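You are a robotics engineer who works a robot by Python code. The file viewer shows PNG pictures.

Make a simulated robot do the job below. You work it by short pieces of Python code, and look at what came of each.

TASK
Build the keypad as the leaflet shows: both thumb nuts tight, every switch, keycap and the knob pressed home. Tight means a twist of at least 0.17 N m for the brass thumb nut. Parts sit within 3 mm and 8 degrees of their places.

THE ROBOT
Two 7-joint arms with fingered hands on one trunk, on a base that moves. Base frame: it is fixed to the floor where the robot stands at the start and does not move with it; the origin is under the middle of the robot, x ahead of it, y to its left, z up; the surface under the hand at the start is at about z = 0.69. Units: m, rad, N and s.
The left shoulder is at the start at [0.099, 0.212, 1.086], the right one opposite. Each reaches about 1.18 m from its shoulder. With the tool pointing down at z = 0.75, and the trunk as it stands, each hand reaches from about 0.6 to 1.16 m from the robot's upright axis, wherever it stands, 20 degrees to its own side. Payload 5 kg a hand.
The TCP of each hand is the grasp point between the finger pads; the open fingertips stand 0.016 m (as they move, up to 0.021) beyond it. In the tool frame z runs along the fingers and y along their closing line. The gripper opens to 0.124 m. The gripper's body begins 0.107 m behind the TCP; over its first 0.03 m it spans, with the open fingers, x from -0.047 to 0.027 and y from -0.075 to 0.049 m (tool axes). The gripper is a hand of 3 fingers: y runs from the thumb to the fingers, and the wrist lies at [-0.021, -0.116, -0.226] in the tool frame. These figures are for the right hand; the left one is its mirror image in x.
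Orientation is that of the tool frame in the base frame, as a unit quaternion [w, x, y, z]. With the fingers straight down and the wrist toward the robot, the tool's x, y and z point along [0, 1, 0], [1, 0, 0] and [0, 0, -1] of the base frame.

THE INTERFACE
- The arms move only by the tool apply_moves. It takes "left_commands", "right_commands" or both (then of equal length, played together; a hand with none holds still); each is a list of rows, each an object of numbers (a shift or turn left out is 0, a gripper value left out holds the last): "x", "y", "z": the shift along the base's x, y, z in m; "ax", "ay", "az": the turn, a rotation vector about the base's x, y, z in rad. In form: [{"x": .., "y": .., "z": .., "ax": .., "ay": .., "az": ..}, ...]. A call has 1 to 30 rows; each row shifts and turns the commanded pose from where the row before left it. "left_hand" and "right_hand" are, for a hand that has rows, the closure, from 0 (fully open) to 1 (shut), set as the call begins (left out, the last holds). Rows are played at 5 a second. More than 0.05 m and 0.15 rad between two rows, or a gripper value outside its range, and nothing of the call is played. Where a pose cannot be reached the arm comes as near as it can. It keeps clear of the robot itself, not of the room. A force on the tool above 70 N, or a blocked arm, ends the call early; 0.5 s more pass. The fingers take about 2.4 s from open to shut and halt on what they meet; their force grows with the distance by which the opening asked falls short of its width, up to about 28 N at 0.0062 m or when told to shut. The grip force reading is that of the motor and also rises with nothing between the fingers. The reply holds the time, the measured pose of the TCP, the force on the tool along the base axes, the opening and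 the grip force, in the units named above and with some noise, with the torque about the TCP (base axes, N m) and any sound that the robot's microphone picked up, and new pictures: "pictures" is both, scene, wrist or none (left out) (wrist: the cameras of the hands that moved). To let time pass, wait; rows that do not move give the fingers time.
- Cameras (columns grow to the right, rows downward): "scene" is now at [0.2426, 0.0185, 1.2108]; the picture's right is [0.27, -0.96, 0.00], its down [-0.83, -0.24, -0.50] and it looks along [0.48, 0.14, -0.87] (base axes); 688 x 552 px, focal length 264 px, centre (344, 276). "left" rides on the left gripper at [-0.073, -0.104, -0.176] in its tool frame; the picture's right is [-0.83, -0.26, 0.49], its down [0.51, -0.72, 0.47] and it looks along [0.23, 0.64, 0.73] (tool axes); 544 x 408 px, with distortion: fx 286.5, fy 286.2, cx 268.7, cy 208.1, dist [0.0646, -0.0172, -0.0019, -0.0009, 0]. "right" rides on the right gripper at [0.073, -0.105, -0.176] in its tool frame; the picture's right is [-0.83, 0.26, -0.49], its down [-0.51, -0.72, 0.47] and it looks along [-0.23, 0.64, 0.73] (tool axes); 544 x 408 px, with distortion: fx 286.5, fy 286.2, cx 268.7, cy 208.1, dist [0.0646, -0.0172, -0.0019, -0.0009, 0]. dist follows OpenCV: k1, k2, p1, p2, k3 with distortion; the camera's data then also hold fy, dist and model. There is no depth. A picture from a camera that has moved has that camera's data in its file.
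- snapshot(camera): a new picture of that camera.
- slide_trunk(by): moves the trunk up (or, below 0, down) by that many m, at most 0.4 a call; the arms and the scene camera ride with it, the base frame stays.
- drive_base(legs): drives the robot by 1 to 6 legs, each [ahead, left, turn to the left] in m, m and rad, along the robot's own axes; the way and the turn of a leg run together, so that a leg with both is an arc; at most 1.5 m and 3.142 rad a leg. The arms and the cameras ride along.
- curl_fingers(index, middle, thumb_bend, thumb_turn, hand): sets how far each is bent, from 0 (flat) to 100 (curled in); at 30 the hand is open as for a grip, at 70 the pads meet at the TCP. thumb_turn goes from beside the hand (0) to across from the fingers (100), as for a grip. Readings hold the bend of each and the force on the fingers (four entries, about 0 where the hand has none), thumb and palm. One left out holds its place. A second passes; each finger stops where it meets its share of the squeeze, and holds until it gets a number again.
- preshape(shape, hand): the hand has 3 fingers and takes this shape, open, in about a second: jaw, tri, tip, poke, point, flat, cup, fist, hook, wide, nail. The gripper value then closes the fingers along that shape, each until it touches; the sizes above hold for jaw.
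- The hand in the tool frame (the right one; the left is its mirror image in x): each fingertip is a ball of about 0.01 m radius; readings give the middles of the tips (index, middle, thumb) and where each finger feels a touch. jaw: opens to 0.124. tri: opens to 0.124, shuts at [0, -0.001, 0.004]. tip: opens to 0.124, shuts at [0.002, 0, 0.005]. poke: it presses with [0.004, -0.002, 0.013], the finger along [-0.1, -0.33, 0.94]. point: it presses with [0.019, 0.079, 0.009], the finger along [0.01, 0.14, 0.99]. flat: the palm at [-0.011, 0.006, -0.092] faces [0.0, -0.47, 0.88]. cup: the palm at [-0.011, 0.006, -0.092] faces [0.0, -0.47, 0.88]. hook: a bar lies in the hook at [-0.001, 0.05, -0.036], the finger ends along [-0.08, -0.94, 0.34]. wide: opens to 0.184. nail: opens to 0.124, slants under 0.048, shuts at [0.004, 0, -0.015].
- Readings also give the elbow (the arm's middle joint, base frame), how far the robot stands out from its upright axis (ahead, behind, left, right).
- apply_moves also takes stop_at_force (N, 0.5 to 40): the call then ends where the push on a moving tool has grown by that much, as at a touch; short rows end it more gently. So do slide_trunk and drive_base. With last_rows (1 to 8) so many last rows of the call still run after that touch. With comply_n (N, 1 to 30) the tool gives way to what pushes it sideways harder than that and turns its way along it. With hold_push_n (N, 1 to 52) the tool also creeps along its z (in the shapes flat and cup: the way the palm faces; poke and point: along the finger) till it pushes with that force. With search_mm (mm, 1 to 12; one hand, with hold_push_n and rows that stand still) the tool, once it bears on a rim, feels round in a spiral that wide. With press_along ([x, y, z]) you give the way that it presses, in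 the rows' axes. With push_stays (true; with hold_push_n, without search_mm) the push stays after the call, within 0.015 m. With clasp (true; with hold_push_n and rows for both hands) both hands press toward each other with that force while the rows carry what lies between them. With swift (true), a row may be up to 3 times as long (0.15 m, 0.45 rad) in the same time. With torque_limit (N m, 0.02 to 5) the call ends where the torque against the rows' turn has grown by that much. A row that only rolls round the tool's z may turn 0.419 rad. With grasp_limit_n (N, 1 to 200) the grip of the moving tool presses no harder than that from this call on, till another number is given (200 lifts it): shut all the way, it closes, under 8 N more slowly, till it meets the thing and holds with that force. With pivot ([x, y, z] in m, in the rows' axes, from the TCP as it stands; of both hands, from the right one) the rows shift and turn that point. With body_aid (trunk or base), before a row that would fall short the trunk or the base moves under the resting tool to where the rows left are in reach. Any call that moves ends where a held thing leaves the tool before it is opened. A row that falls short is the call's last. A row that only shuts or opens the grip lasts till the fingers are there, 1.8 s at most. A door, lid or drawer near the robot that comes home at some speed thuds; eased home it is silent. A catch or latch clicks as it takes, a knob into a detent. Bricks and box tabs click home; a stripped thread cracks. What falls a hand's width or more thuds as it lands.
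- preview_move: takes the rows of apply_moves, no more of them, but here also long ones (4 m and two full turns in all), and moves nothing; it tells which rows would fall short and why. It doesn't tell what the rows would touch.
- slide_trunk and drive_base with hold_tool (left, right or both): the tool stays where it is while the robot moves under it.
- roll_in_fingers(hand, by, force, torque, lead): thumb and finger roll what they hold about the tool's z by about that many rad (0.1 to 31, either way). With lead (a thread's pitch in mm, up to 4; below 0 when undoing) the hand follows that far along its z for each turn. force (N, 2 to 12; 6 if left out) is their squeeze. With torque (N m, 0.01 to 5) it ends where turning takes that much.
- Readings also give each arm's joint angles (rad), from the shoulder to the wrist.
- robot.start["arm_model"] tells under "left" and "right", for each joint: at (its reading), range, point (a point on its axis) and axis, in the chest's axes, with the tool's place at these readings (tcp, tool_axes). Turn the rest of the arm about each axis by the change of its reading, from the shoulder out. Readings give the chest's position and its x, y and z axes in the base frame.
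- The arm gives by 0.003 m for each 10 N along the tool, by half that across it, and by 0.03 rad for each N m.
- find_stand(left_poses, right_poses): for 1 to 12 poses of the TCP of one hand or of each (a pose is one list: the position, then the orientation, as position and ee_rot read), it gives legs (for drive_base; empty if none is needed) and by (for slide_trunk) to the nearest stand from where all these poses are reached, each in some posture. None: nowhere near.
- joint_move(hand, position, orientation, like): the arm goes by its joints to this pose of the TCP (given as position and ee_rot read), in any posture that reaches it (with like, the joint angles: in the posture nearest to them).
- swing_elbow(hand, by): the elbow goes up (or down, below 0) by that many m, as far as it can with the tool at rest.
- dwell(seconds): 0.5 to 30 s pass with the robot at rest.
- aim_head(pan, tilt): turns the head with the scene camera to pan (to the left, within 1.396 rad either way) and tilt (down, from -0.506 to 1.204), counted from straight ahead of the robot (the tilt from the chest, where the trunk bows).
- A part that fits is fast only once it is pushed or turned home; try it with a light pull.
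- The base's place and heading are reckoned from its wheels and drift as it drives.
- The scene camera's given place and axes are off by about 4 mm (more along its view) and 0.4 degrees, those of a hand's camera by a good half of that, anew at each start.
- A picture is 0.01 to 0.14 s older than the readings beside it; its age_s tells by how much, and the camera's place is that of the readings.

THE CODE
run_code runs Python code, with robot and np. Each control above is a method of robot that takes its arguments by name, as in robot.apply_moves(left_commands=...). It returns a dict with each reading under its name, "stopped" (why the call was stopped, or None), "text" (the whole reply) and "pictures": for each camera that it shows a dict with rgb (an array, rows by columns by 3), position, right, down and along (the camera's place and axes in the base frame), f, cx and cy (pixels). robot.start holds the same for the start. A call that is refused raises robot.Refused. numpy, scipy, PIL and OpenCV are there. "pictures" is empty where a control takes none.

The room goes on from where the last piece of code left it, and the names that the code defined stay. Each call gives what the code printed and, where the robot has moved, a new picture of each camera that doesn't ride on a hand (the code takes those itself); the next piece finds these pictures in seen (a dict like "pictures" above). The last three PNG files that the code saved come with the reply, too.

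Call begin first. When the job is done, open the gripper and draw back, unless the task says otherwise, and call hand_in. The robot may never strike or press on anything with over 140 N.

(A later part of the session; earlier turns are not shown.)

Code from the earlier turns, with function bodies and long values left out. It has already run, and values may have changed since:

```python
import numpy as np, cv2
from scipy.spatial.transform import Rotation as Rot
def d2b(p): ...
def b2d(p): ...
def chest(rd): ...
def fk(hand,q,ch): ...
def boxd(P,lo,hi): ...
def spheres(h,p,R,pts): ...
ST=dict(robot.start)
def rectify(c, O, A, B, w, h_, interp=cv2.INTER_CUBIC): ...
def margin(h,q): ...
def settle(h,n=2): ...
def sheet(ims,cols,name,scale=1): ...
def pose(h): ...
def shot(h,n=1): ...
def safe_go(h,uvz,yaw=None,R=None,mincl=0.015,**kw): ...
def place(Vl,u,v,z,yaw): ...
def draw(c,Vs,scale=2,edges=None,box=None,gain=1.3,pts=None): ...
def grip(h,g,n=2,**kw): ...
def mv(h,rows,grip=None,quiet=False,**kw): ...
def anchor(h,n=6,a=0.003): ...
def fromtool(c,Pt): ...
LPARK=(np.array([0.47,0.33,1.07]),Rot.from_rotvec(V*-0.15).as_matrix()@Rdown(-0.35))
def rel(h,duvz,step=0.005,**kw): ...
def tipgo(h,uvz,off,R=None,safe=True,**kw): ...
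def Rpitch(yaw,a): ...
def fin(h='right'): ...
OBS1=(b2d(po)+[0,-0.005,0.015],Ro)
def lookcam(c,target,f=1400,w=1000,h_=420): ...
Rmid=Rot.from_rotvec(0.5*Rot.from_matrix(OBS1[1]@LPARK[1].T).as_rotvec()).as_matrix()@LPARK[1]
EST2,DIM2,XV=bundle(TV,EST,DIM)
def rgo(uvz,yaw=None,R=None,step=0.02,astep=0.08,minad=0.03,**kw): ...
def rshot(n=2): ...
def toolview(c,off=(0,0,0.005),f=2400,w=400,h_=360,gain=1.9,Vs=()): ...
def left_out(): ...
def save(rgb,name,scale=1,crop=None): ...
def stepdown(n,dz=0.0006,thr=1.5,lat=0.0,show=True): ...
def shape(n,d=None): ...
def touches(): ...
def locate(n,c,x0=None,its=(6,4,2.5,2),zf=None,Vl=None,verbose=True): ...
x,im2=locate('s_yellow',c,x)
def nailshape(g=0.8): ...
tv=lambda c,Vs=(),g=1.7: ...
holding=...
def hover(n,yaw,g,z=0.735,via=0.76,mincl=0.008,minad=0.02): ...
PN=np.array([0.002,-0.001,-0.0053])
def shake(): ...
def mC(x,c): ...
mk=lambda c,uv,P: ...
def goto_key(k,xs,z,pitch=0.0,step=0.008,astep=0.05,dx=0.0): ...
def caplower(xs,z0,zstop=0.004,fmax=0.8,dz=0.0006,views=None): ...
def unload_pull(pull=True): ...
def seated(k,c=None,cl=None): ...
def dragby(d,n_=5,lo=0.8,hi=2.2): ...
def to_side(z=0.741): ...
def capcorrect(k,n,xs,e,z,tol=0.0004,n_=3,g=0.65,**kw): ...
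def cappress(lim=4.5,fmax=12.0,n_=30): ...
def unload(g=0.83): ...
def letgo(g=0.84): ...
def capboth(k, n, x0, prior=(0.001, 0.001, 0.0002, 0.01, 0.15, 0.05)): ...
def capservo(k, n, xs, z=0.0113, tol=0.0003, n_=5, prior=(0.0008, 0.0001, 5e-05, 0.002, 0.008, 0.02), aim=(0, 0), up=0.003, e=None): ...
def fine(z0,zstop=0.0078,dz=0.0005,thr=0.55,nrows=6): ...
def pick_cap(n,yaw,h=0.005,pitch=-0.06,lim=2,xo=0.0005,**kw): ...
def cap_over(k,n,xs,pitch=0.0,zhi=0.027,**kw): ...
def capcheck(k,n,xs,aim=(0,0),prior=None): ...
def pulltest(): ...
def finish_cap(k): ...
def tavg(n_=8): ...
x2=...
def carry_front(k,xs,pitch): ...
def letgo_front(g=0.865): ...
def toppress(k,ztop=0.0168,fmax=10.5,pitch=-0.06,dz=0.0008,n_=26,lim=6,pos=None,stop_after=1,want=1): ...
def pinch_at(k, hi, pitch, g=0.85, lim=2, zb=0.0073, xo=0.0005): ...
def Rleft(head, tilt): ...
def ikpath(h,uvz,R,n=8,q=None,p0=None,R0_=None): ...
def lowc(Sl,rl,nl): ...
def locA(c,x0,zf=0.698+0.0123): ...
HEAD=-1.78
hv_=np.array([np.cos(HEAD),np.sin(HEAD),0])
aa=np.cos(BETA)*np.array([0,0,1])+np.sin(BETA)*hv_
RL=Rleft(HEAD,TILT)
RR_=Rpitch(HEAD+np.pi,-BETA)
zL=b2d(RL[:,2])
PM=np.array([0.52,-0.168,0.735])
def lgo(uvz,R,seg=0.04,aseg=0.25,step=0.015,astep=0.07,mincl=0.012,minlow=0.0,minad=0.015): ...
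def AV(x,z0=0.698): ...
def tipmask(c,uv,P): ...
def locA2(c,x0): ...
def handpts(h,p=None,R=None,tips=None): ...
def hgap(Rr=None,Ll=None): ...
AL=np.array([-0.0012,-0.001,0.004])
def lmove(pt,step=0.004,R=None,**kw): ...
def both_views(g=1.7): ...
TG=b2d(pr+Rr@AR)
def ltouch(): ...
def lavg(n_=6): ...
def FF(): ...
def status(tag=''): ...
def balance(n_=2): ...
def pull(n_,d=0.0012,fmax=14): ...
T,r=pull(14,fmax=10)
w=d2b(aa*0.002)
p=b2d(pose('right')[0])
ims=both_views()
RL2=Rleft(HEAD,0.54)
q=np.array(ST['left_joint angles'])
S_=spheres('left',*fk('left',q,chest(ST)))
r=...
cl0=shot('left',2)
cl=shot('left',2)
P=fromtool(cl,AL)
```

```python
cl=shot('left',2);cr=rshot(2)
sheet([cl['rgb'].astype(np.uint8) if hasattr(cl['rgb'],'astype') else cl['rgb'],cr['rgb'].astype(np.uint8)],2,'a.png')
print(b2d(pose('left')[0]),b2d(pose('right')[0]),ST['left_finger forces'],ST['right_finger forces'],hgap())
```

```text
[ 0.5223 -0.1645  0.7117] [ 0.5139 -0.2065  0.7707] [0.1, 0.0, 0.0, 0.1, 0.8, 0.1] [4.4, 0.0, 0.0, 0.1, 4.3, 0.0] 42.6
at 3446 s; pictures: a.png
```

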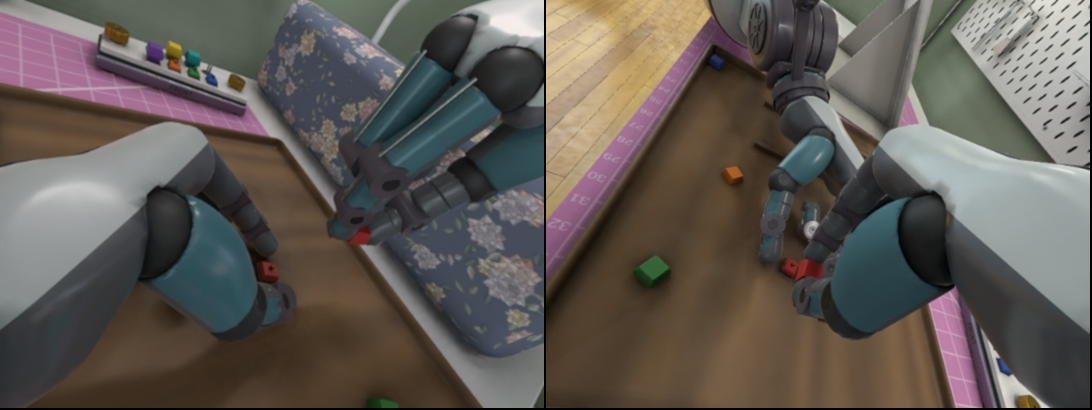

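```python
p,R=pose('left');pm=b2d(p+R@AL);zL2=b2d(RL2[:,2]);print(pm,zL2)
lmove(pm+[0,0,0.003]-0.004*zL2,0.002,R=RL2)
lmove(pm+[0,0,0.004]-0.02*zL2,0.004,R=RL2)
lmove(pm+[0,0,0.010]-0.05*zL2,0.008,R=RL2)
cl=shot('left',2);cr=rshot(2)
sheet([cl['rgb'],cr['rgb']],2,'a.png');print(zL,b2d(zL) if np.abs(zL).max()>0 else None)
```

```text
[ 0.5205 -0.1682  0.7107] [-0.1781 -0.839  -0.5141]
left [ 0.5213 -0.1649  0.7158] [0.1, 0.1, 0.0, 0.0, 0.0, 0.1] [-0.07, -0.03, 0.13] gap 41.6
left [ 0.5241 -0.1514  0.725 ] [0.1, 0.1, 0.1, 0.0, 0.0, 0.1] [-0.2, 0.36, -0.17] gap 41.9
left [ 0.5295 -0.1261  0.7463] [0.0, 0.0, 0.0, 0.1, 0.1, 0.1] [-0.18, 0.01, -0.14] gap 51.0
[-0.187  -0.8808 -0.435 ] [-0.4574 -0.7756 -0.435 ]
at 3452 s; pictures: scene, a.png
```

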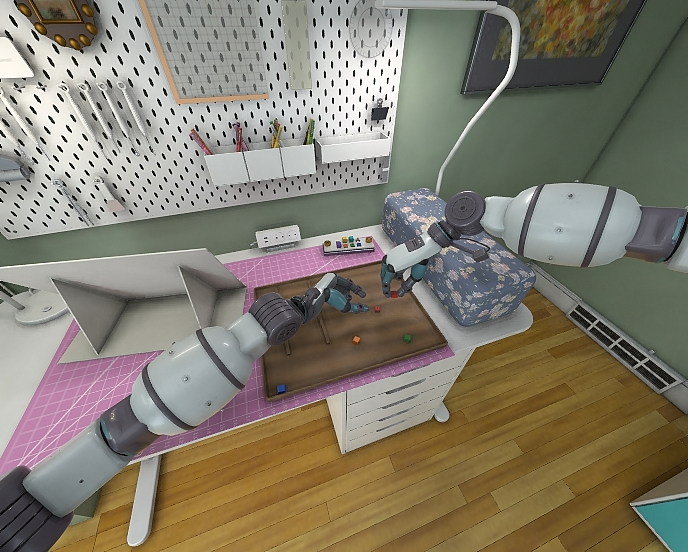

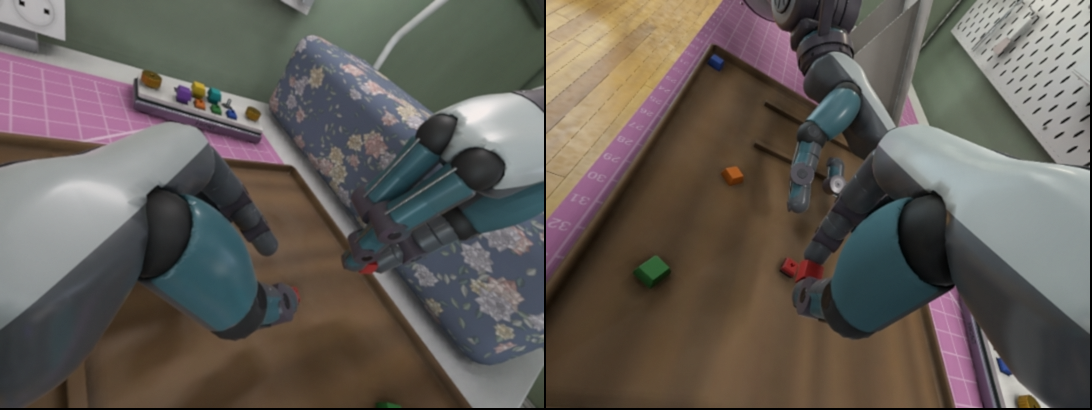

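```python
lgo(PM-0.075*zL+[0,0,0.02],RL)
lgo([0.57,0,0.835],Rleft(-0.9,0.6))
print({k:v for k,v in ST.items() if k.startswith('left') })
cl=shot('left',2);cr=rshot(2)
sheet([cl['rgb'],cr['rgb']],2,'a.png')
```

```text
[ 0.533 -0.112  0.767] (np.float64(0.032), 'stand', 'fore') (0.041, 'fing') 0.022 [0.26 0.5  0.81]
  [ 0.534 -0.102  0.788] (np.float64(0.035), 'stand', 'fore') (0.059, 'fore') 0.021 [0.26 0.52 0.82]
  [ 0.543 -0.077  0.799] (np.float64(0.076), 'stand', 'fore') (0.047, 'fore') 0.045 [0.21 0.5  0.77]
  [ 0.552 -0.051  0.811] (np.float64(0.074), 'stand', 'hand') (0.052, 'fore') 0.069 [0.18 0.48 0.75]
  [ 0.561 -0.026  0.823] (np.float64(0.076), 'stand', 'hand') (0.06, 'fore') 0.095 [0.17 0.45 0.73]
  [ 0.57  -0.     0.835] (np.float64(0.069), 'stand', 'hand') (0.064, 'fore') 0.121 [0.17 0.42 0.72]
{'left_position': [0.5404, 0.1815, 0.8357], 'left_ee_rot': [0.448, 0.254, 0.847, -0.133], 'left_wrist_force': [-0.5, 1.3, 0.2], 'left_ft_torque': [0.03, -0.03, 0.0], 'left_finger_gap': 0.0252, 'left_grasp_force': 0.0, 'left_shape': 'tip', 'left_bend': [60.0, 93.0, 62.0, 100.0], 'left_finger forces': [0.0, 0.0, 0.0, 0.0, 0.1, 0.0], 'left_fingertips': [[-0.0011, 0.0228, 0.0046], [0.0115, -0.004, -0.0569], [0.0006, -0.0251, 0.0039]], 'left_joint angles': [0.997, 0.305, -0.763, 2.159, -0.222, -1.398, 1.932], 'left_elbow': [0.0269, 0.4485, 0.7186], "left joints allow a turn about the tool's z of": [6.283, -1.222], 'left_mean force': [-0.18, 0.01, -0.14], 'left_touch': [None, None, [0.008, -0.0263, 0.0144]]}
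at 3458 s; pictures: scene, a.png
```

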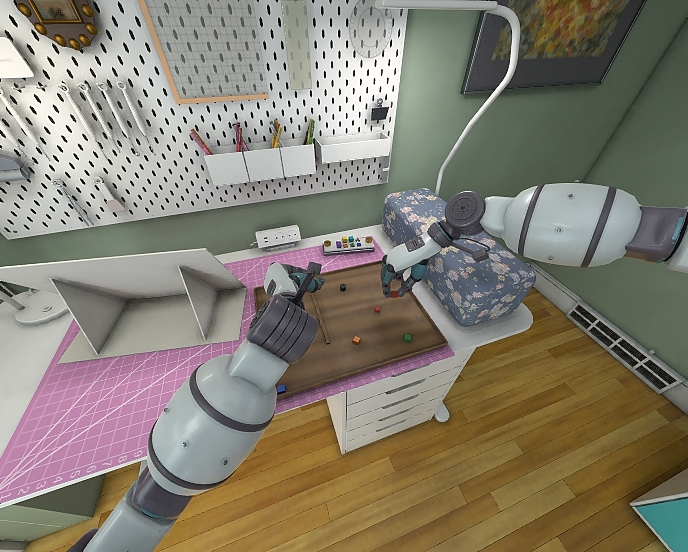

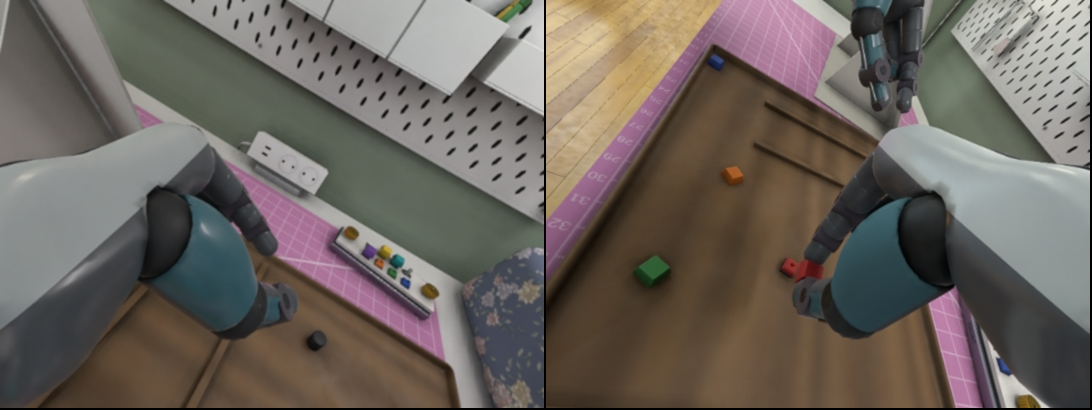

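```python
for u,v in [(0.60,-0.19),(0.62,-0.17),(0.64,-0.18),(0.66,-0.18),(0.66,-0.15),(0.58,-0.15)]:
    for yaw in (1.36,0.9,0.4,0.0,-0.2):
        R=Rpitch(yaw,-0.06)
        q,e,_,cl_,pts=ikpath('right',[u,v,0.700],R,n=12)
        print(u,v,yaw,round(e,4),cl_,round(margin('right',q),2),q.round(2))
```

```text
0.6 -0.19 1.36 0.0 (np.float64(-0.008), 'bolster', 'fore') 0.72 [ 1.92  0.92 -1.67  1.47  2.14 -0.89 -1.2 ]
0.6 -0.19 0.9 0.0 (np.float64(0.004), 'bolster', 'fore') 0.75 [ 2.01  1.   -1.82  1.66  1.8  -0.55 -0.52]
0.6 -0.19 0.4 0.0 (np.float64(0.028), 'bolster', 'fore') 0.69 [ 1.93  1.04 -1.74  1.82  0.95 -0.62  0.62]
0.6 -0.19 0.0 0.0 (np.float64(0.022), 'bolster', 'fore') 0.61 [ 1.82  1.   -1.62  1.9   0.62 -0.93  1.17]
0.6 -0.19 -0.2 0.0 (np.float64(0.024), 'bolster', 'fore') 0.6 [ 1.8   0.97 -1.59  1.91  0.56 -1.11  1.36]
0.62 -0.17 1.36 0.0 (np.float64(0.006), 'bolster', 'fore') 0.72 [ 1.92  0.87 -1.67  1.42  2.14 -0.89 -1.19]
0.62 -0.17 0.9 0.0 (np.float64(0.02), 'bolster', 'fore') 0.74 [ 2.01  0.94 -1.82  1.61  1.8  -0.54 -0.5 ]
0.62 -0.17 0.4 0.0 (np.float64(0.027), 'bolster', 'fore') 0.73 [ 1.94  0.98 -1.74  1.78  0.95 -0.63  0.64]
0.62 -0.17 0.0 0.0 (np.float64(0.025), 'bolster', 'fore') 0.66 [ 1.83  0.95 -1.62  1.85  0.63 -0.95  1.17]
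0.62 -0.17 -0.2 0.0 (np.float64(0.031), 'bolster', 'fore') 0.65 [ 1.81  0.91 -1.58  1.87  0.57 -1.12  1.36]
0.64 -0.18 1.36 0.0 (np.float64(-0.001), 'bolster', 'fore') 0.7 [ 1.92  0.83 -1.65  1.34  2.16 -0.92 -1.23]
0.64 -0.18 0.9 0.0 (np.float64(0.011), 'bolster', 'fore') 0.76 [ 2.    0.92 -1.8   1.55  1.87 -0.57 -0.58]
0.64 -0.18 0.4 0.0 (np.float64(0.029), 'bolster', 'fore') 0.79 [ 1.97  0.96 -1.77  1.72  1.01 -0.59  0.58]
0.64 -0.18 0.0 0.0 (np.float64(0.025), 'bolster', 'fore') 0.72 [ 1.85  0.93 -1.63  1.8   0.67 -0.91  1.14]
0.64 -0.18 -0.2 0.0 (np.float64(0.03), 'bolster', 'fore') 0.7 [ 1.82  0.9  -1.59  1.81  0.59 -1.08  1.33]
0.66 -0.18 1.36 0.0 (np.float64(-0.001), 'bolster', 'fore') 0.68 [ 1.92  0.79 -1.64  1.26  2.18 -0.95 -1.26]
0.66 -0.18 0.9 0.0 (np.float64(0.011), 'bolster', 'fore') 0.77 [ 2.    0.88 -1.79  1.48  1.91 -0.58 -0.62]
0.66 -0.18 0.4 0.0 (np.float64(0.031), 'bolster', 'fore') 0.77 [ 1.99  0.92 -1.79  1.66  1.06 -0.58  0.55]
0.66 -0.18 0.0 0.0 (np.float64(0.027), 'bolster', 'fore') 0.77 [ 1.87  0.9  -1.64  1.74  0.69 -0.89  1.11]
0.66 -0.18 -0.2 0.0 (np.float64(0.033), 'bolster', 'fore') 0.76 [ 1.84  0.87 -1.6   1.75  0.61 -1.06  1.31]
0.66 -0.15 1.36 0.0 (np.float64(0.02), 'bolster', 'fore') 0.71 [ 1.92  0.77 -1.66  1.29  2.16 -0.92 -1.21]
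0.66 -0.15 0.9 0.0 (np.float64(0.032), 'bolster', 'fore') 0.75 [ 2.01  0.85 -1.82  1.51  1.85 -0.56 -0.53]
0.66 -0.15 0.4 0.0 (np.float64(0.033), 'bolster', 'fore') 0.8 [ 1.97  0.89 -1.77  1.68  1.   -0.61  0.62]
0.66 -0.15 0.0 0.0 (np.float64(0.036), 'bolster', 'fore') 0.76 [ 1.86  0.86 -1.63  1.75  0.67 -0.94  1.15]
0.66 -0.15 -0.2 0.0 (np.float64(0.044), 'bolster', 'fore') 0.75 [ 1.83  0.82 -1.59  1.76  0.6  -1.11  1.34]
0.58 -0.15 1.36 0.0 (np.float64(0.023), 'bolster', 'fore') 0.78 [ 1.93  0.92 -1.7   1.56  2.08 -0.82 -1.1 ]
0.58 -0.15 0.9 0.0 (np.float64(0.034), 'bolster', 'fore') 0.71 [ 2.02  0.99 -1.85  1.75  1.65 -0.51 -0.33]
0.58 -0.15 0.4 0.0 (np.float64(0.026), 'bolster', 'fore') 0.61 [ 1.88  1.02 -1.69  1.9   0.84 -0.69  0.74]
0.58 -0.15 0.0 0.0 (np.float64(0.03), 'bolster', 'fore') 0.55 [ 1.79  0.97 -1.6   1.97  0.57 -1.02  1.23]
0.58 -0.15 -0.2 0.0 (np.float64(0.037), 'bolster', 'fore') 0.54 [ 1.77  0.93 -1.57  1.98  0.52 -1.19  1.42]
at 3458 s; pictures: none, as the robot has not moved
```

```python
rgo([0.56,-0.19,0.755],R=Rpitch(1.0,-0.10),step=0.008,astep=0.05,mincl=0.008,minad=0.02);holding(1.0)
rgo([0.59,-0.185,0.745],R=Rpitch(0.45,-0.08),step=0.008,astep=0.04,mincl=0.008,minad=0.02);holding(1.0)
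rgo([0.61,-0.185,0.735],R=Rpitch(-0.2,-0.06),step=0.008,astep=0.05,mincl=0.008,minad=0.02);holding(1.0)
settle('right',3);tavg(4)
c=rshot(3);sheet([c['rgb'],toolview(c,(0.003,-0.002,0.006),f=2000,w=408,h_=408,gain=1.6)],2,'a.png');print(ST['right_joint angles'],ST['right_fingertips'])
```

```text
touch [[1.9, 8.1, 7.5], [0.8, -8.0, 6.2]] width 16.1 mid 0.04 gap 0.0132 t 3468.4
[1.939, 0.96, -1.689, 1.923, 0.628, -1.105, 1.382] [[0.0019, 0.0155, 0.0054], [-0.0121, -0.0028, -0.0688], [0.0012, -0.017, 0.0034]]
at 3468 s; pictures: scene, a.png
```

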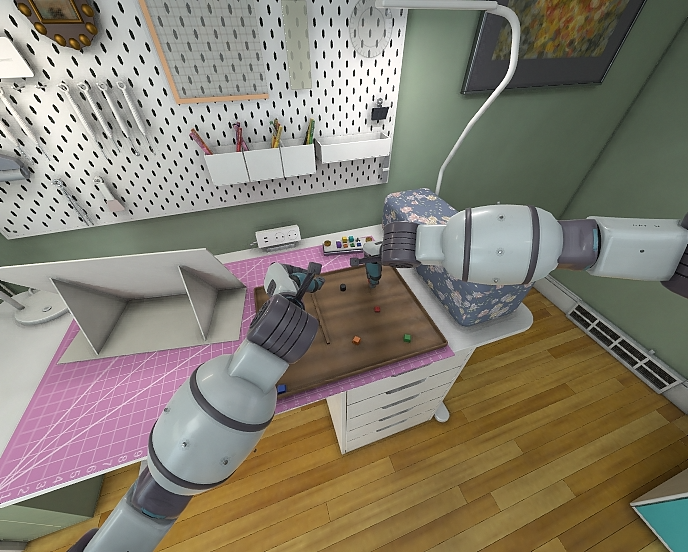

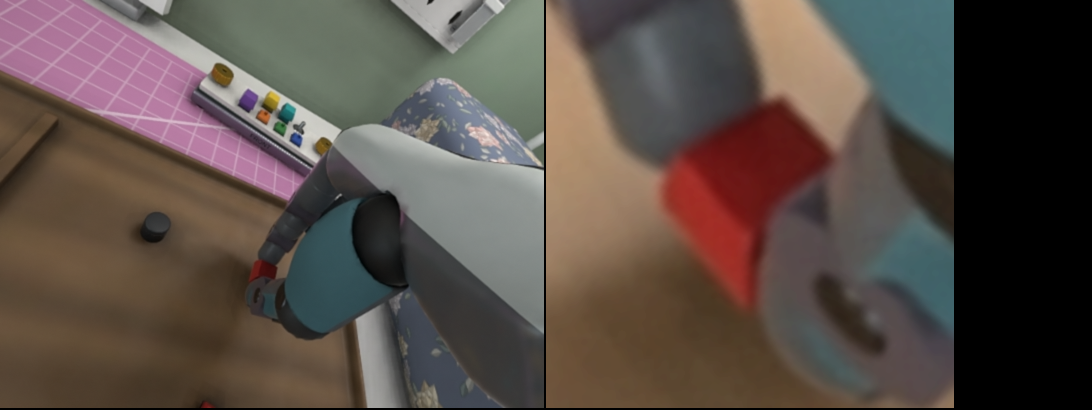

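```python
rgo([0.61,-0.185,0.7165],R=Rpitch(-0.2,-0.06),step=0.004,mincl=0.008,minad=0.02);settle('right',3)
stepdown(12,0.0006,0.7)
c=rshot(3);save(toolview(c,(0.003,-0.002,0.006),f=2000,w=408,h_=408,gain=1.6),'a.png')
```

```text
z 0.7160 [0.  0.1 0.2] [3.9 3.9]
  z 0.7154 [-0.1  0.1 -0.1] [4. 4.]
  z 0.7146 [ 0.3 -0.   0.1] [3.7 4.2]
  z 0.7140 [-0.1  0.1  0.3] [3.7 4.5]
  z 0.7134 [0.  0.1 2.3] [4.1 6.6]
at 3476 s; pictures: scene, a.png
```

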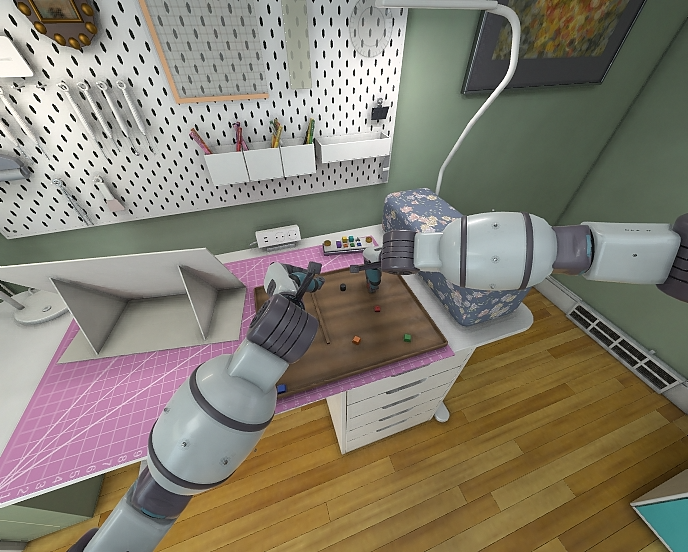

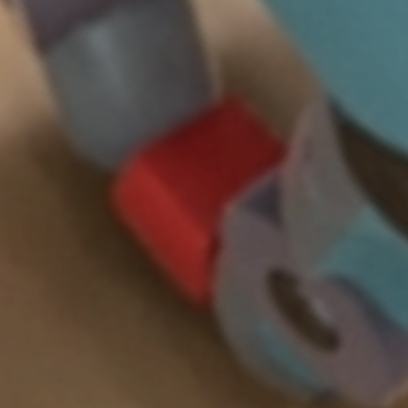

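```python
rel('right',[0,0,0.0006],0.0006);settle('right',2)
r=grip('right',0.78,5);print([l for l in r['text'].split('\n') if 'heard' in l]);fin()
rel('right',[0,0,0.025],0.005);nailshape(0.82);settle('right',3)
c=rshot(3);x,im=locate('k_red',c,[0.61,-0.187,-0.2]);EST2['k_red']=x;print(x)
x2,im2=locate('s_red',c,[0.52,-0.170,-0.2]);print(x2)
sheet([c['rgb'],im,im2],3,'a.png')
```

```text
[]
  gap 0.0279 ff [0.1, 0.0, 0.0, 0.1, 3.8, 0.0] tips [[1.2, 24.3, 5.4], [-0.1, -26.5, 4.8]] z 0.7144 F [-0.4, 0.4, 3.7] grip 0.1 t 3479.0
fit n 34 med|e| 0.05 inl 1.00 [ 0.6101 -0.1853 -0.1711]
[ 0.6101 -0.1853 -0.1711]
Traceback (most recent call last):
  File "code333", line 5, in <module>
    x2,im2=locate('s_red',c,[0.52,-0.170,-0.2]);print(x2)
           ~~~~~~^^^^^^^^^^^^^^^^^^^^^^^^^^^^^^
  File "code178", line 10, in locate
    x=fit(m,x0,[cc_],prior=[0.01,0.01,0.3 if n[1]=='_' else 1e-4],mask=pmask,its=its,minc=14,sp_=1.5,verbose=verbose)
  File "code42", line 49, in fit
    o=least_squares(f,x,loss='cauchy',f_scale=max(0.4,rg/5),x_scale=np.minimum(prior,0.01));x=o.x
  File "code42", line 48, in f
    return np.r_[np.concatenate(e),(x-x00)/prior*0.5]
                 ~~~~~~~~~~~~~~^^^
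ValueError: need at least one array to concatenate
at 3485 s; pictures: scene
```

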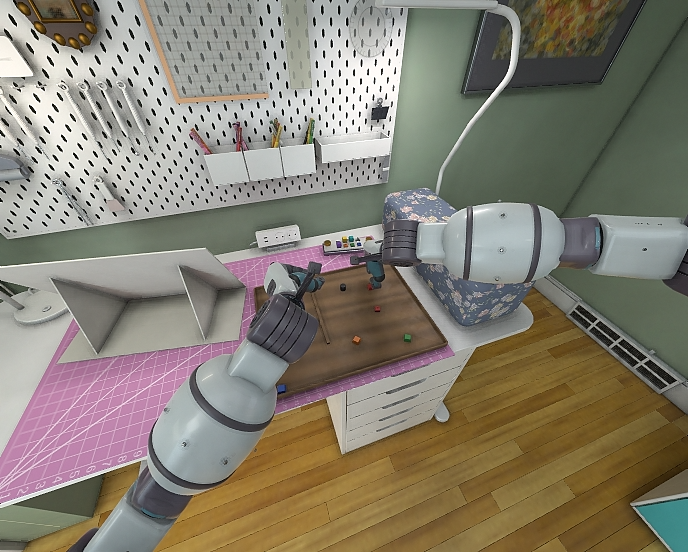

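```python
print(OBS1,LPARK,b2d(pose('left')[0]))
R1=OBS1[1];print(Rot.from_matrix(R1@pose('left')[1].T).as_rotvec(),Rot.from_matrix(Rmid@pose('left')[1].T).as_rotvec())
```

```text
(array([0.7615, 0.0058, 0.7908]), array([[-0.0557,  0.6563,  0.7525],
       [ 0.9164, -0.2655,  0.2993],
       [ 0.3963,  0.7062, -0.5867]])) (array([0.47, 0.33, 1.07]), array([[ 0.0227,  0.9897,  0.1417],
       [ 0.9984, -0.0297,  0.0475],
       [ 0.0512,  0.1404, -0.9888]])) [0.57   0.     0.8351]
[ 1.5796 -0.1414 -0.4693] [ 1.3019  0.122  -0.6768]
at 3485 s; pictures: none, as the robot has not moved
```

```python
left_out();LEFT_IN=False;print(ST['left_joint angles'])
```

```text
7 [0.62 0.02 0.88] (np.float64(0.098), 'stand', 'hand') (0.09, 'upper') 0.045 [0.3055 0.5121 0.8757]
2 [0.52 0.08 1.  ] (np.float64(0.089), 'stand', 'tip') (0.159, 'upper') 0.136 [0.337  0.5335 0.9475]
3 [0.47 0.33 1.07] (np.float64(0.12), 'stand', 'fing') (0.3, 'upper') 0.395 [0.1724 0.7337 1.0486]
[1.574, 1.171, -0.485, 2.372, 1.215, -1.55, 0.693]
at 3497 s; pictures: scene
```

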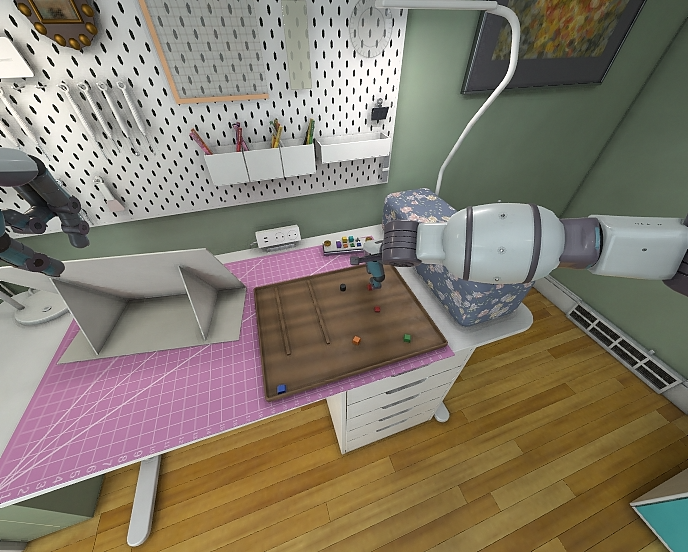

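```python
def chk(uvz,R,via=None):
    rows=[];p0,R0_=pose('right')
    def row(p0,R0_,p1,R1):
        d=p1-p0;a=Rot.from_matrix(R1@R0_.T).as_rotvec();return dict(x=float(d[0]),y=float(d[1]),z=float(d[2]),ax=float(a[0]),ay=float(a[1]),az=float(a[2]))
    if via is not None:
        rows.append(row(p0,R0_,d2b(via[0]),via[1]));p0,R0_=d2b(via[0]),via[1]
    rows.append(row(p0,R0_,d2b(uvz),R))
    return robot.preview_move(right_commands=rows)['text'][:130]
for n,(u,v),yaws in [('blue',(0.385,0.118),(1.48,1.0,0.6,0.3,-0.09)),('orange',(0.446,-0.076),(0.78,0.3,-0.2)),('green',(0.411,-0.201),(1.04,0.5,-0.2,-0.53)),('sred',(0.52,-0.17),(-0.2,))]:
    for yaw in yaws:
        R=Rpitch(yaw,-0.06);q,e,_,cl_,pts=ikpath('right',[u,v,0.700],R,n=16)
        print(n,yaw,round(e,4),cl_,round(margin('right',q),2),q.round(2),chk([u,v,0.70],R))
```

```text
blue 1.48 0.0 (np.float64(0.112), 'stand', 'hand') 0.42 [ 2.18  0.64 -2.11  2.09  1.36 -0.41 -0.08] every row is in reach
right fingertips at the last pose, as now bent (base frame): [[0.318, 0.253, 0.715], [0.342, 0.23, 0.757], [
blue 1.0 0.0 (np.float64(0.107), 'stand', 'fing') 0.29 [ 1.96  0.71 -1.9   2.22  0.66 -0.74  0.8 ] every row is in reach
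right fingertips at the last pose, as now bent (base frame): [[0.328, 0.255, 0.715], [0.338, 0.224, 0.757], 
blue 0.6 0.0 (np.float64(0.092), 'bolster', 'fore') 0.22 [ 1.85  0.67 -1.82  2.29  0.42 -1.1   1.24] every row is in reach
right fingertips at the last pose, as now bent (base frame): [[0.336, 0.253, 0.715], [0.334, 0.221, 0.757], 
blue 0.3 0.0 (np.float64(0.07), 'bolster', 'upper') 0.2 [ 1.81  0.6  -1.8   2.31  0.35 -1.38  1.51] every row is in reach
right fingertips at the last pose, as now bent (base frame): [[0.341, 0.25, 0.715], [0.329, 0.219, 0.757], [
blue -0.09 0.0 (np.float64(0.042), 'bolster', 'upper') 0.23 [ 1.76  0.48 -1.77  2.28  0.37 -1.73  1.83] every row is in reach
right fingertips at the last pose, as now bent (base frame): [[0.346, 0.244, 0.715], [0.323, 0.22, 0.757], [
orange 0.78 0.0 (np.float64(0.069), 'bolster', 'fore') 0.35 [ 2.02  1.07 -1.93  2.16  0.84 -0.57  0.57] every row is in reach
right fingertips at the last pose, as now bent (base frame): [[0.452, 0.09, 0.715], [0.455, 0.057, 0.757], [
orange 0.3 0.0 (np.float64(0.084), 'bolster', 'fore') 0.25 [ 1.87  1.04 -1.8   2.26  0.45 -0.96  1.23] every row is in reach
right fingertips at the last pose, as now bent (base frame): [[0.461, 0.085, 0.715], [0.449, 0.055, 0.757], 
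orange -0.2 0.0 (np.float64(0.099), 'bolster', 'fore') 0.22 [ 1.81  0.91 -1.76  2.29  0.39 -1.43  1.7 ] every row is in reach
right fingertips at the last pose, as now bent (base frame): [[0.467, 0.077, 0.715], [0.442, 0.056, 0.757], 
green 1.04 0.0 (np.float64(-0.009), 'bolster', 'fore') 0.44 [ 2.05  1.31 -1.96  2.07  1.68 -0.51 -0.56] every row is in reach
right fingertips at the last pose, as now bent (base frame): [[0.453, -0.039, 0.715], [0.465, -0.07, 0.757],
green 0.5 0.0 (np.float64(0.041), 'bolster', 'fore') 0.28 [ 1.94  1.35 -1.88  2.23  0.72 -0.58  0.71] every row is in reach
right fingertips at the last pose, as now bent (base frame): [[0.464, -0.042, 0.715], [0.458, -0.074, 0.757]
green -0.2 0.0 (np.float64(0.11), 'bolster', 'hand') 0.17 [ 1.81  1.23 -1.78  2.35  0.35 -1.2   1.58] every row is in reach
right fingertips at the last pose, as now bent (base frame): [[0.473, -0.053, 0.715], [0.448, -0.074, 0.757]
green -0.53 0.0 (np.float64(0.102), 'bolster', 'hand') 0.17 [ 1.79  1.13 -1.75  2.35  0.39 -1.5   1.87] every row is in reach
right fingertips at the last pose, as now bent (base frame): [[0.474, -0.059, 0.715], [0.444, -0.071, 0.757]
sred -0.2 0.0 (np.float64(0.054), 'bolster', 'fore') 0.39 [ 1.86  1.04 -1.73  2.12  0.48 -1.18  1.53] every row is in reach
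right fingertips at the last pose, as now bent (base frame): [[0.567, 0.012, 0.715], [0.542, -0.01, 0.757],
at 3497 s; pictures: scene
```

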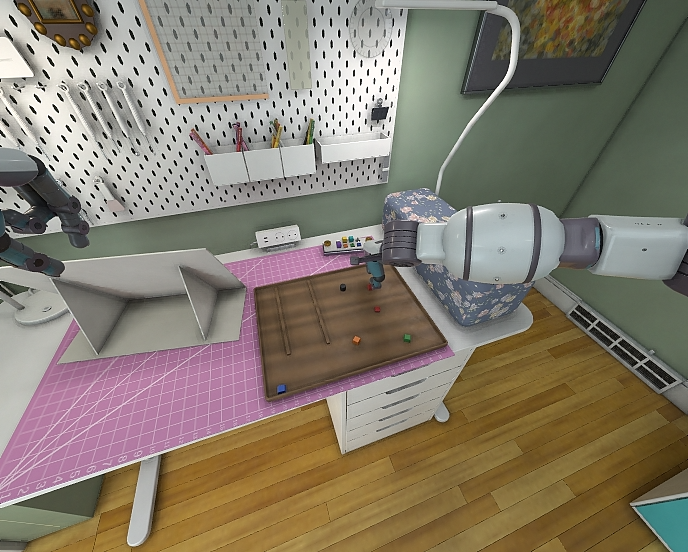

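```python
hover('k_blue',0.35,0.82,z=0.728,via=0.755)
c=rshot(3);x,im=locate('k_blue',c);print(x);EST2['k_blue']=x
P=d2b([x[0],x[1],0.703])
sheet([c['rgb'],draw(lookcam(c,P,1200,544,408),[place(shape('k_blue'),x[0],x[1],0.698,x[2])],1,gain=1.6)],2,'a.png')
```

```text
fit n 22 med|e| 0.26 inl 0.95 [ 0.383   0.1198 -0.0995]
[ 0.383   0.1198 -0.0995]
at 3508 s; pictures: scene, a.png
```

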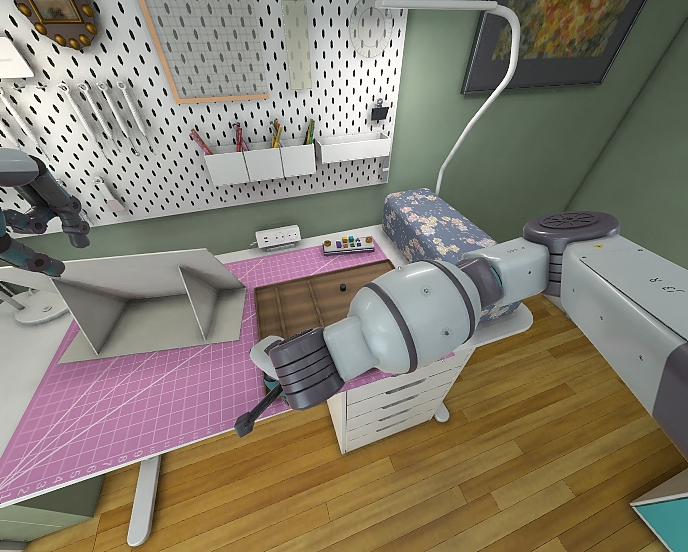

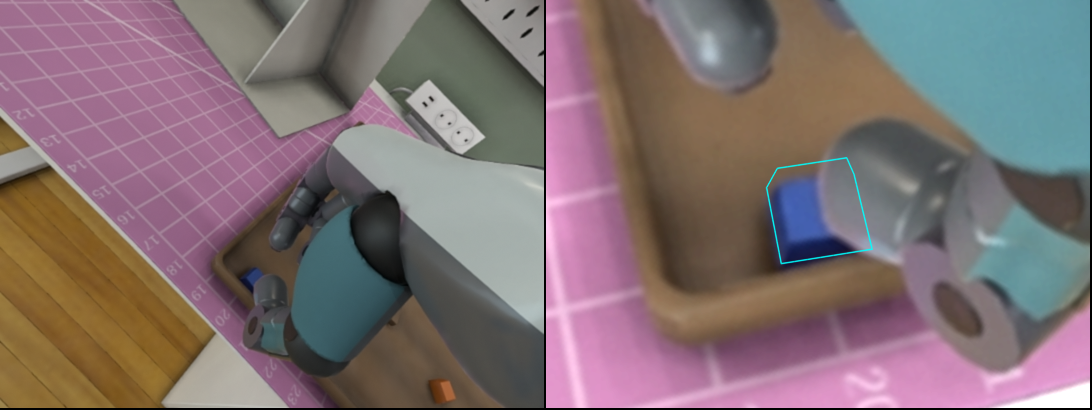

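```python
rgo([0.392,0.092,0.722],0.35,step=0.008,mincl=0.008);anchor('right',4);settle('right',3)
c=rshot(4);x,im=locate('k_blue',c,[0.378,0.12,-0.09]);print(x)
P=d2b([x[0],x[1],0.703])
def topv(c,cen,z,half=0.04,w=400):
    return np.clip(rectify(c,d2b([cen[0]+half,cen[1]+half,z]),d2b([0,-2*half,0]),d2b([-2*half,0,0]),w,w)*1.6,0,255).astype(np.uint8)
sheet([draw(lookcam(c,P,1600,544,408),[place(shape('k_blue'),x[0],x[1],0.698,x[2])],1,gain=1.6),topv(c,x,0.7078)],2,'a.png')
```

```text
fit n 42 med|e| 0.17 inl 0.64 [ 0.38    0.1204 -0.0976]
[ 0.38    0.1204 -0.0976]
at 3512 s; pictures: scene, a.png
```

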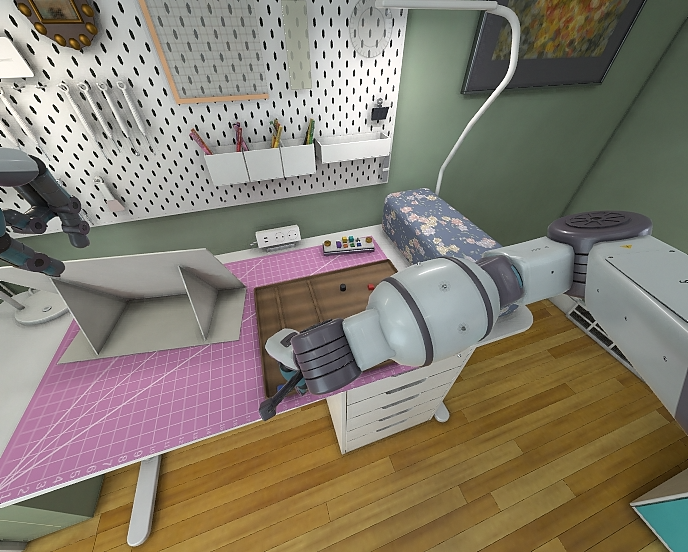

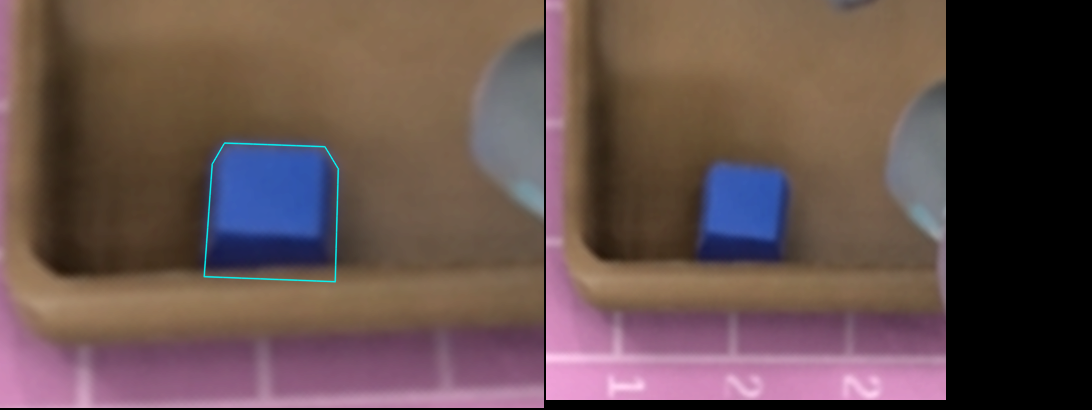

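```python
EST2['k_blue']=x
rgo([0.39,0.105,0.728],R=Rpitch(1.0,-0.06),step=0.008,astep=0.07,mincl=0.008)
grip('right',1.0,6,grasp_limit_n=4)
tipgo('right',[x[0]+0.0005,x[1],0.698+0.0095+0.008],PN,R=Rpitch(1.0,-0.06),step=0.006,mincl=0.008);settle('right',2)
tipgo('right',[x[0]+0.0005,x[1],0.698+0.0095+0.002],PN,R=Rpitch(1.0,-0.06),step=0.002,mincl=0.008);settle('right',3)
stepdown(10,0.0006,1.2);print(touches())
c=rshot(3);save(tv(c),'a.png')
```

```text
z 0.7037 [ 0.4  0.  -0.2] [0.  0.1]
  z 0.7031 [-0.  -0.1  0. ] [0.  0.1]
  z 0.7026 [-0.  -0.1  0.8] [0.1 0.1]
  z 0.7020 [0.  0.  0.3] [0.1 0.1]
  z 0.7014 [-0.2 -0.3  2.2] [0.  0.1]
[None, None, None]
at 3526 s; pictures: scene, a.png
```

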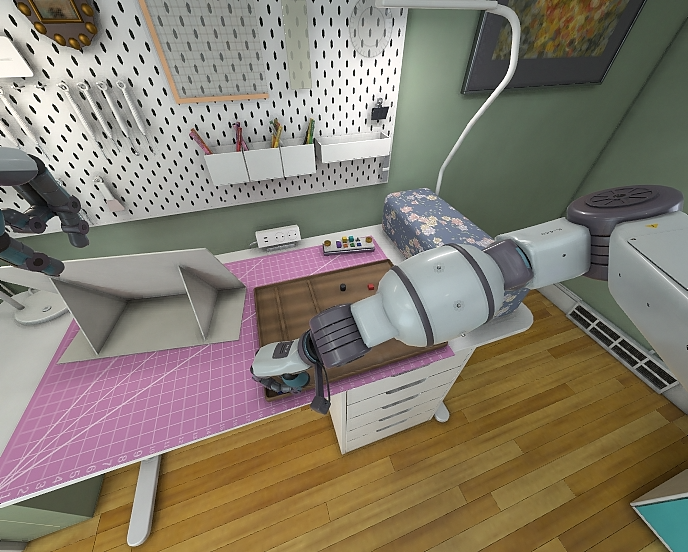

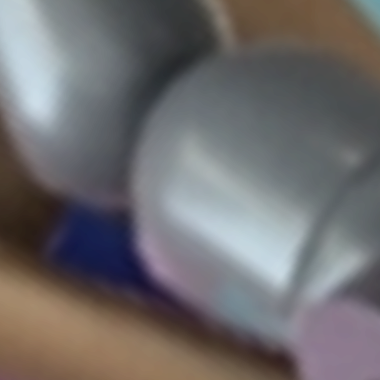

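```python
settle('right',4);print({k:v for k,v in ST.items() if k.startswith('right')})
print(ST['right_ft_torque'])
```

```text
{'right_position': [0.3263, 0.2349, 0.7025], 'right_ee_rot': [0.004, 0.123, 0.992, 0.029], 'right_wrist_force': [0.6, 0.0, 3.1], 'right_ft_torque': [0.0, 0.06, 0.02], 'right_finger_gap': 0.0, 'right_grasp_force': 4.0, 'right_shape': 'nail', 'right_bend': [76.0, 98.0, 53.0, 100.0], 'right_finger forces': [0.0, 0.0, 0.1, 0.0, 0.0, 0.1], 'right_fingertips': [[0.0072, 0.0063, -0.0135], [-0.0132, -0.0044, -0.0678], [0.0014, -0.0097, -0.0166]], 'right_joint angles': [1.993, 0.702, -1.93, 2.229, 0.651, -0.731, 0.833], 'right_elbow': [0.4054, -0.3049, 1.0563], "right joints allow a turn about the tool's z of": [2.094, -0.524], 'right_mean force': [0.2, -0.33, 2.18], 'right_touch': [None, None, [0.005, -0.0306, 0.0156]]}
[0.0, 0.06, 0.02]
at 3527 s; pictures: scene
```

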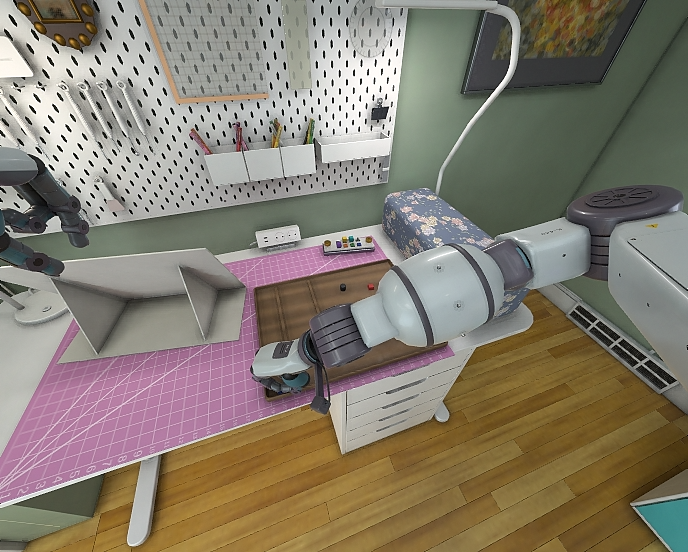

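```python
for i in range(3):
    r=mv('right',[dict(z=0.0005)]+[dict(z=0)]*5);print(ST['right_position'],b2d(np.array(ST['right_mean force'])).round(2),ST['right_finger forces'])
print(r['text'])
c=rshot(3);s=robot.snapshot(camera='scene')['pictures']['scene']
sheet([c['rgb'],cv2.resize(s['rgb'][320:422,220:356],None,fx=4,fy=4,interpolation=cv2.INTER_CUBIC)],2,'a.png')
```

```text
[0.3263, 0.2349, 0.7025] [ 0.03 -0.12  1.93] [0.0, 0.0, 0.0, 0.1, 0.0, 0.0]
[0.3263, 0.2348, 0.7027] [-0.13 -0.09  0.71] [0.1, 0.0, 0.0, 0.1, 0.0, 0.1]
[0.3263, 0.2349, 0.7027] [ 0.03 -0.05  0.41] [0.0, 0.0, 0.0, 0.1, 0.0, 0.0]
time_s: 3530.8
left_position: [0.3392, 0.4616, 1.0699]
left_ee_rot: [0.035, 0.713, 0.697, 0.066]
left_wrist_force: [0.0, -0.2, -0.2]
left_mean force: [0.03, -0.12, -0.09]
left_ft_torque: [0.02, 0.0, 0.03]
left_finger_gap: 0.0252
left_grasp_force: 0.1
left_shape: tip
left_bend: [60.0, 93.0, 62.0, 100.0]
left_finger forces: [0.0, 0.0, 0.0, 0.1, 0.1, 0.0]
left_fingertips: [[-0.0011, 0.0228, 0.0046], [0.0115, -0.004, -0.0569], [0.0006, -0.0251, 0.0039]]
left_joint angles: [1.578, 1.169, -0.487, 2.372, 1.215, -1.553, 0.693]
left_elbow: [-0.0707, 0.7525, 1.0479]
right_position: [0.3263, 0.2349, 0.7027]
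right_ee_rot: [0.004, 0.123, 0.992, 0.029]
right_wrist_force: [-0.8, 1.3, 0.9]
right_mean force: [0.04, -0.04, 0.41]
right_ft_torque: [0.01, 0.03, 0.03]
right_finger_gap: 0.0
right_grasp_force: 4.1
right_shape: nail
right_bend: [76.0, 98.0, 53.0, 100.0]
right_finger forces: [0.0, 0.0, 0.0, 0.1, 0.0, 0.0]
right_fingertips: [[0.0072, 0.0063, -0.0135], [-0.0132, -0.0044, -0.0678], [0.0014, -0.0097, -0.0166]]
right_joint angles: [1.993, 0.702, -1.93, 2.229, 0.651, -0.733, 0.833]
right_elbow: [0.4049, -0.3047, 1.0585]
right joints allow a turn about the tool's z of: [2.094, -0.524]
trunk travel left (down, up): [-0.326, 0.238]
robot x, y, heading: [-0.1766, 0.0536, 0.255]
stands out: [0.654, 0.29, 0.739, 0.582]
chest position: [-0.1031, 0.0724, 1.1453]
chest axes: [[0.8043, 0.2088, -0.5563], [-0.2513, 0.9679, 0.0], [0.5384, 0.1398, 0.831]]
head pan, tilt: [-0.248, 0.75]
at 3531 s; pictures: scene, a.png
```

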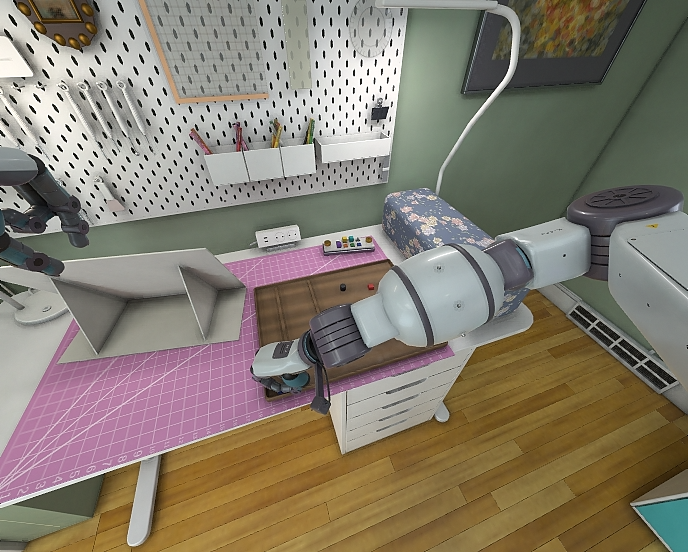

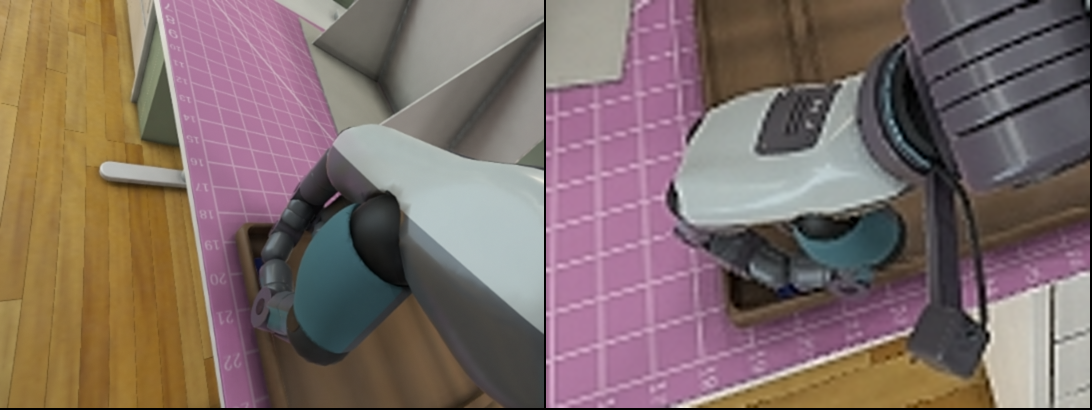

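```python
stepdown(4,0.0005,1.2)
dragby([0.036,-0.015],n_=9)
rel('right',[0,-0.008,0.006],0.005);settle('right',3)
c=rshot(3);x,im=locate('k_blue',c,[0.415,0.106,-0.09]);print(x)
sheet([c['rgb'],im],2,'a.png')
```

```text
z 0.7024 [-0.3  0.1  0.3] [0.1 0. ]
  z 0.7019 [-0.   0.1  0.5] [0.  0.1]
  z 0.7014 [-0.1 -0.3  2.3] [0.1 0.1]
[-0.1 -0.1  0.6] [ 0.5 -0.4  1.4] [-0.  -0.1  0.1] [ 0.3 -0.   2.3] [-0.1  0.1  0.6] [-0.1  0.3  2. ] [-0.7  0.6  3.1] [-0.1  0.1  2.2] [-0.1  0.   0.7] fit n 44 med|e| 0.15 inl 1.00 [ 0.4166  0.1052 -0.0866]
[ 0.4166  0.1052 -0.0866]
at 3551 s; pictures: scene, a.png
```

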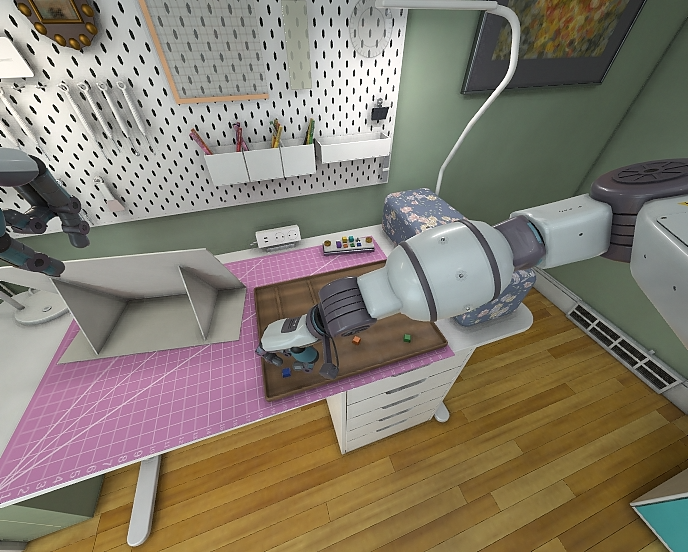

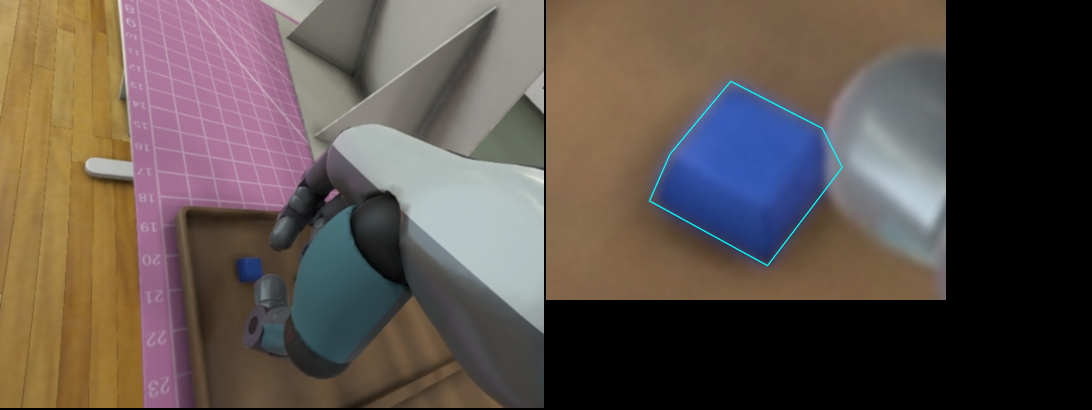

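```python
EST2['k_blue']=x
xs,ims=pick_cap('k_blue',-0.09,h=0.0042,lim=2.5,xo=0.0008)
sheet(ims,4,'a.png')
```

```text
change at step 4
[([0.0, 0.1, 0.0], 0.2), ([0.0, 0.0, 0.1], -0.1), ([0.0, 0.1, 0.1], 0.0), ([0.0, 0.0, 0.1], 0.2), ([0.0, 0.0, 0.8], 0.2)]
fit n 28 med|e| 0.08 inl 1.00 [ 0.4159  0.1054 -0.0772]
foot in tool [ 1.01 -1.96  1.19 61.14 -0.36 -7.05] ff [0.0, 0.1, 0.0, 0.0, 1.2, 0.0] F [-0.18, -0.18, 1.41]
  gap 0.0068 ff [3.1, 0.0, 0.0, 0.0, 2.8, 0.0] tips [[6.0, 11.8, -13.7], [1.7, -18.7, -16.4]] z 0.7009 F [0.6, -0.7, 1.3] grip 1.9 t 3568.4
[[-0.001, 0.0055, -0.0048], None, [-0.0029, -0.0099, -0.0052]]
[[-0.0015, 0.0058, -0.005], None, [-0.003, -0.0105, -0.0052]]
  gap 0.0066 ff [2.7, 0.2, 0.0, 0.1, 2.5, 0.0] tips [[6.5, 13.3, -14.3], [2.6, -16.9, -15.6]] z 0.7036 F [0.7, -0.1, 0.4] grip 3.0 t 3569.9
in hand [  1.   -4.4   1.2  61.2  -0.1 -19.3] [  1.   -4.6   1.2  61.1   0.4 -33.8]
at 3570 s; pictures: scene, a.png
```

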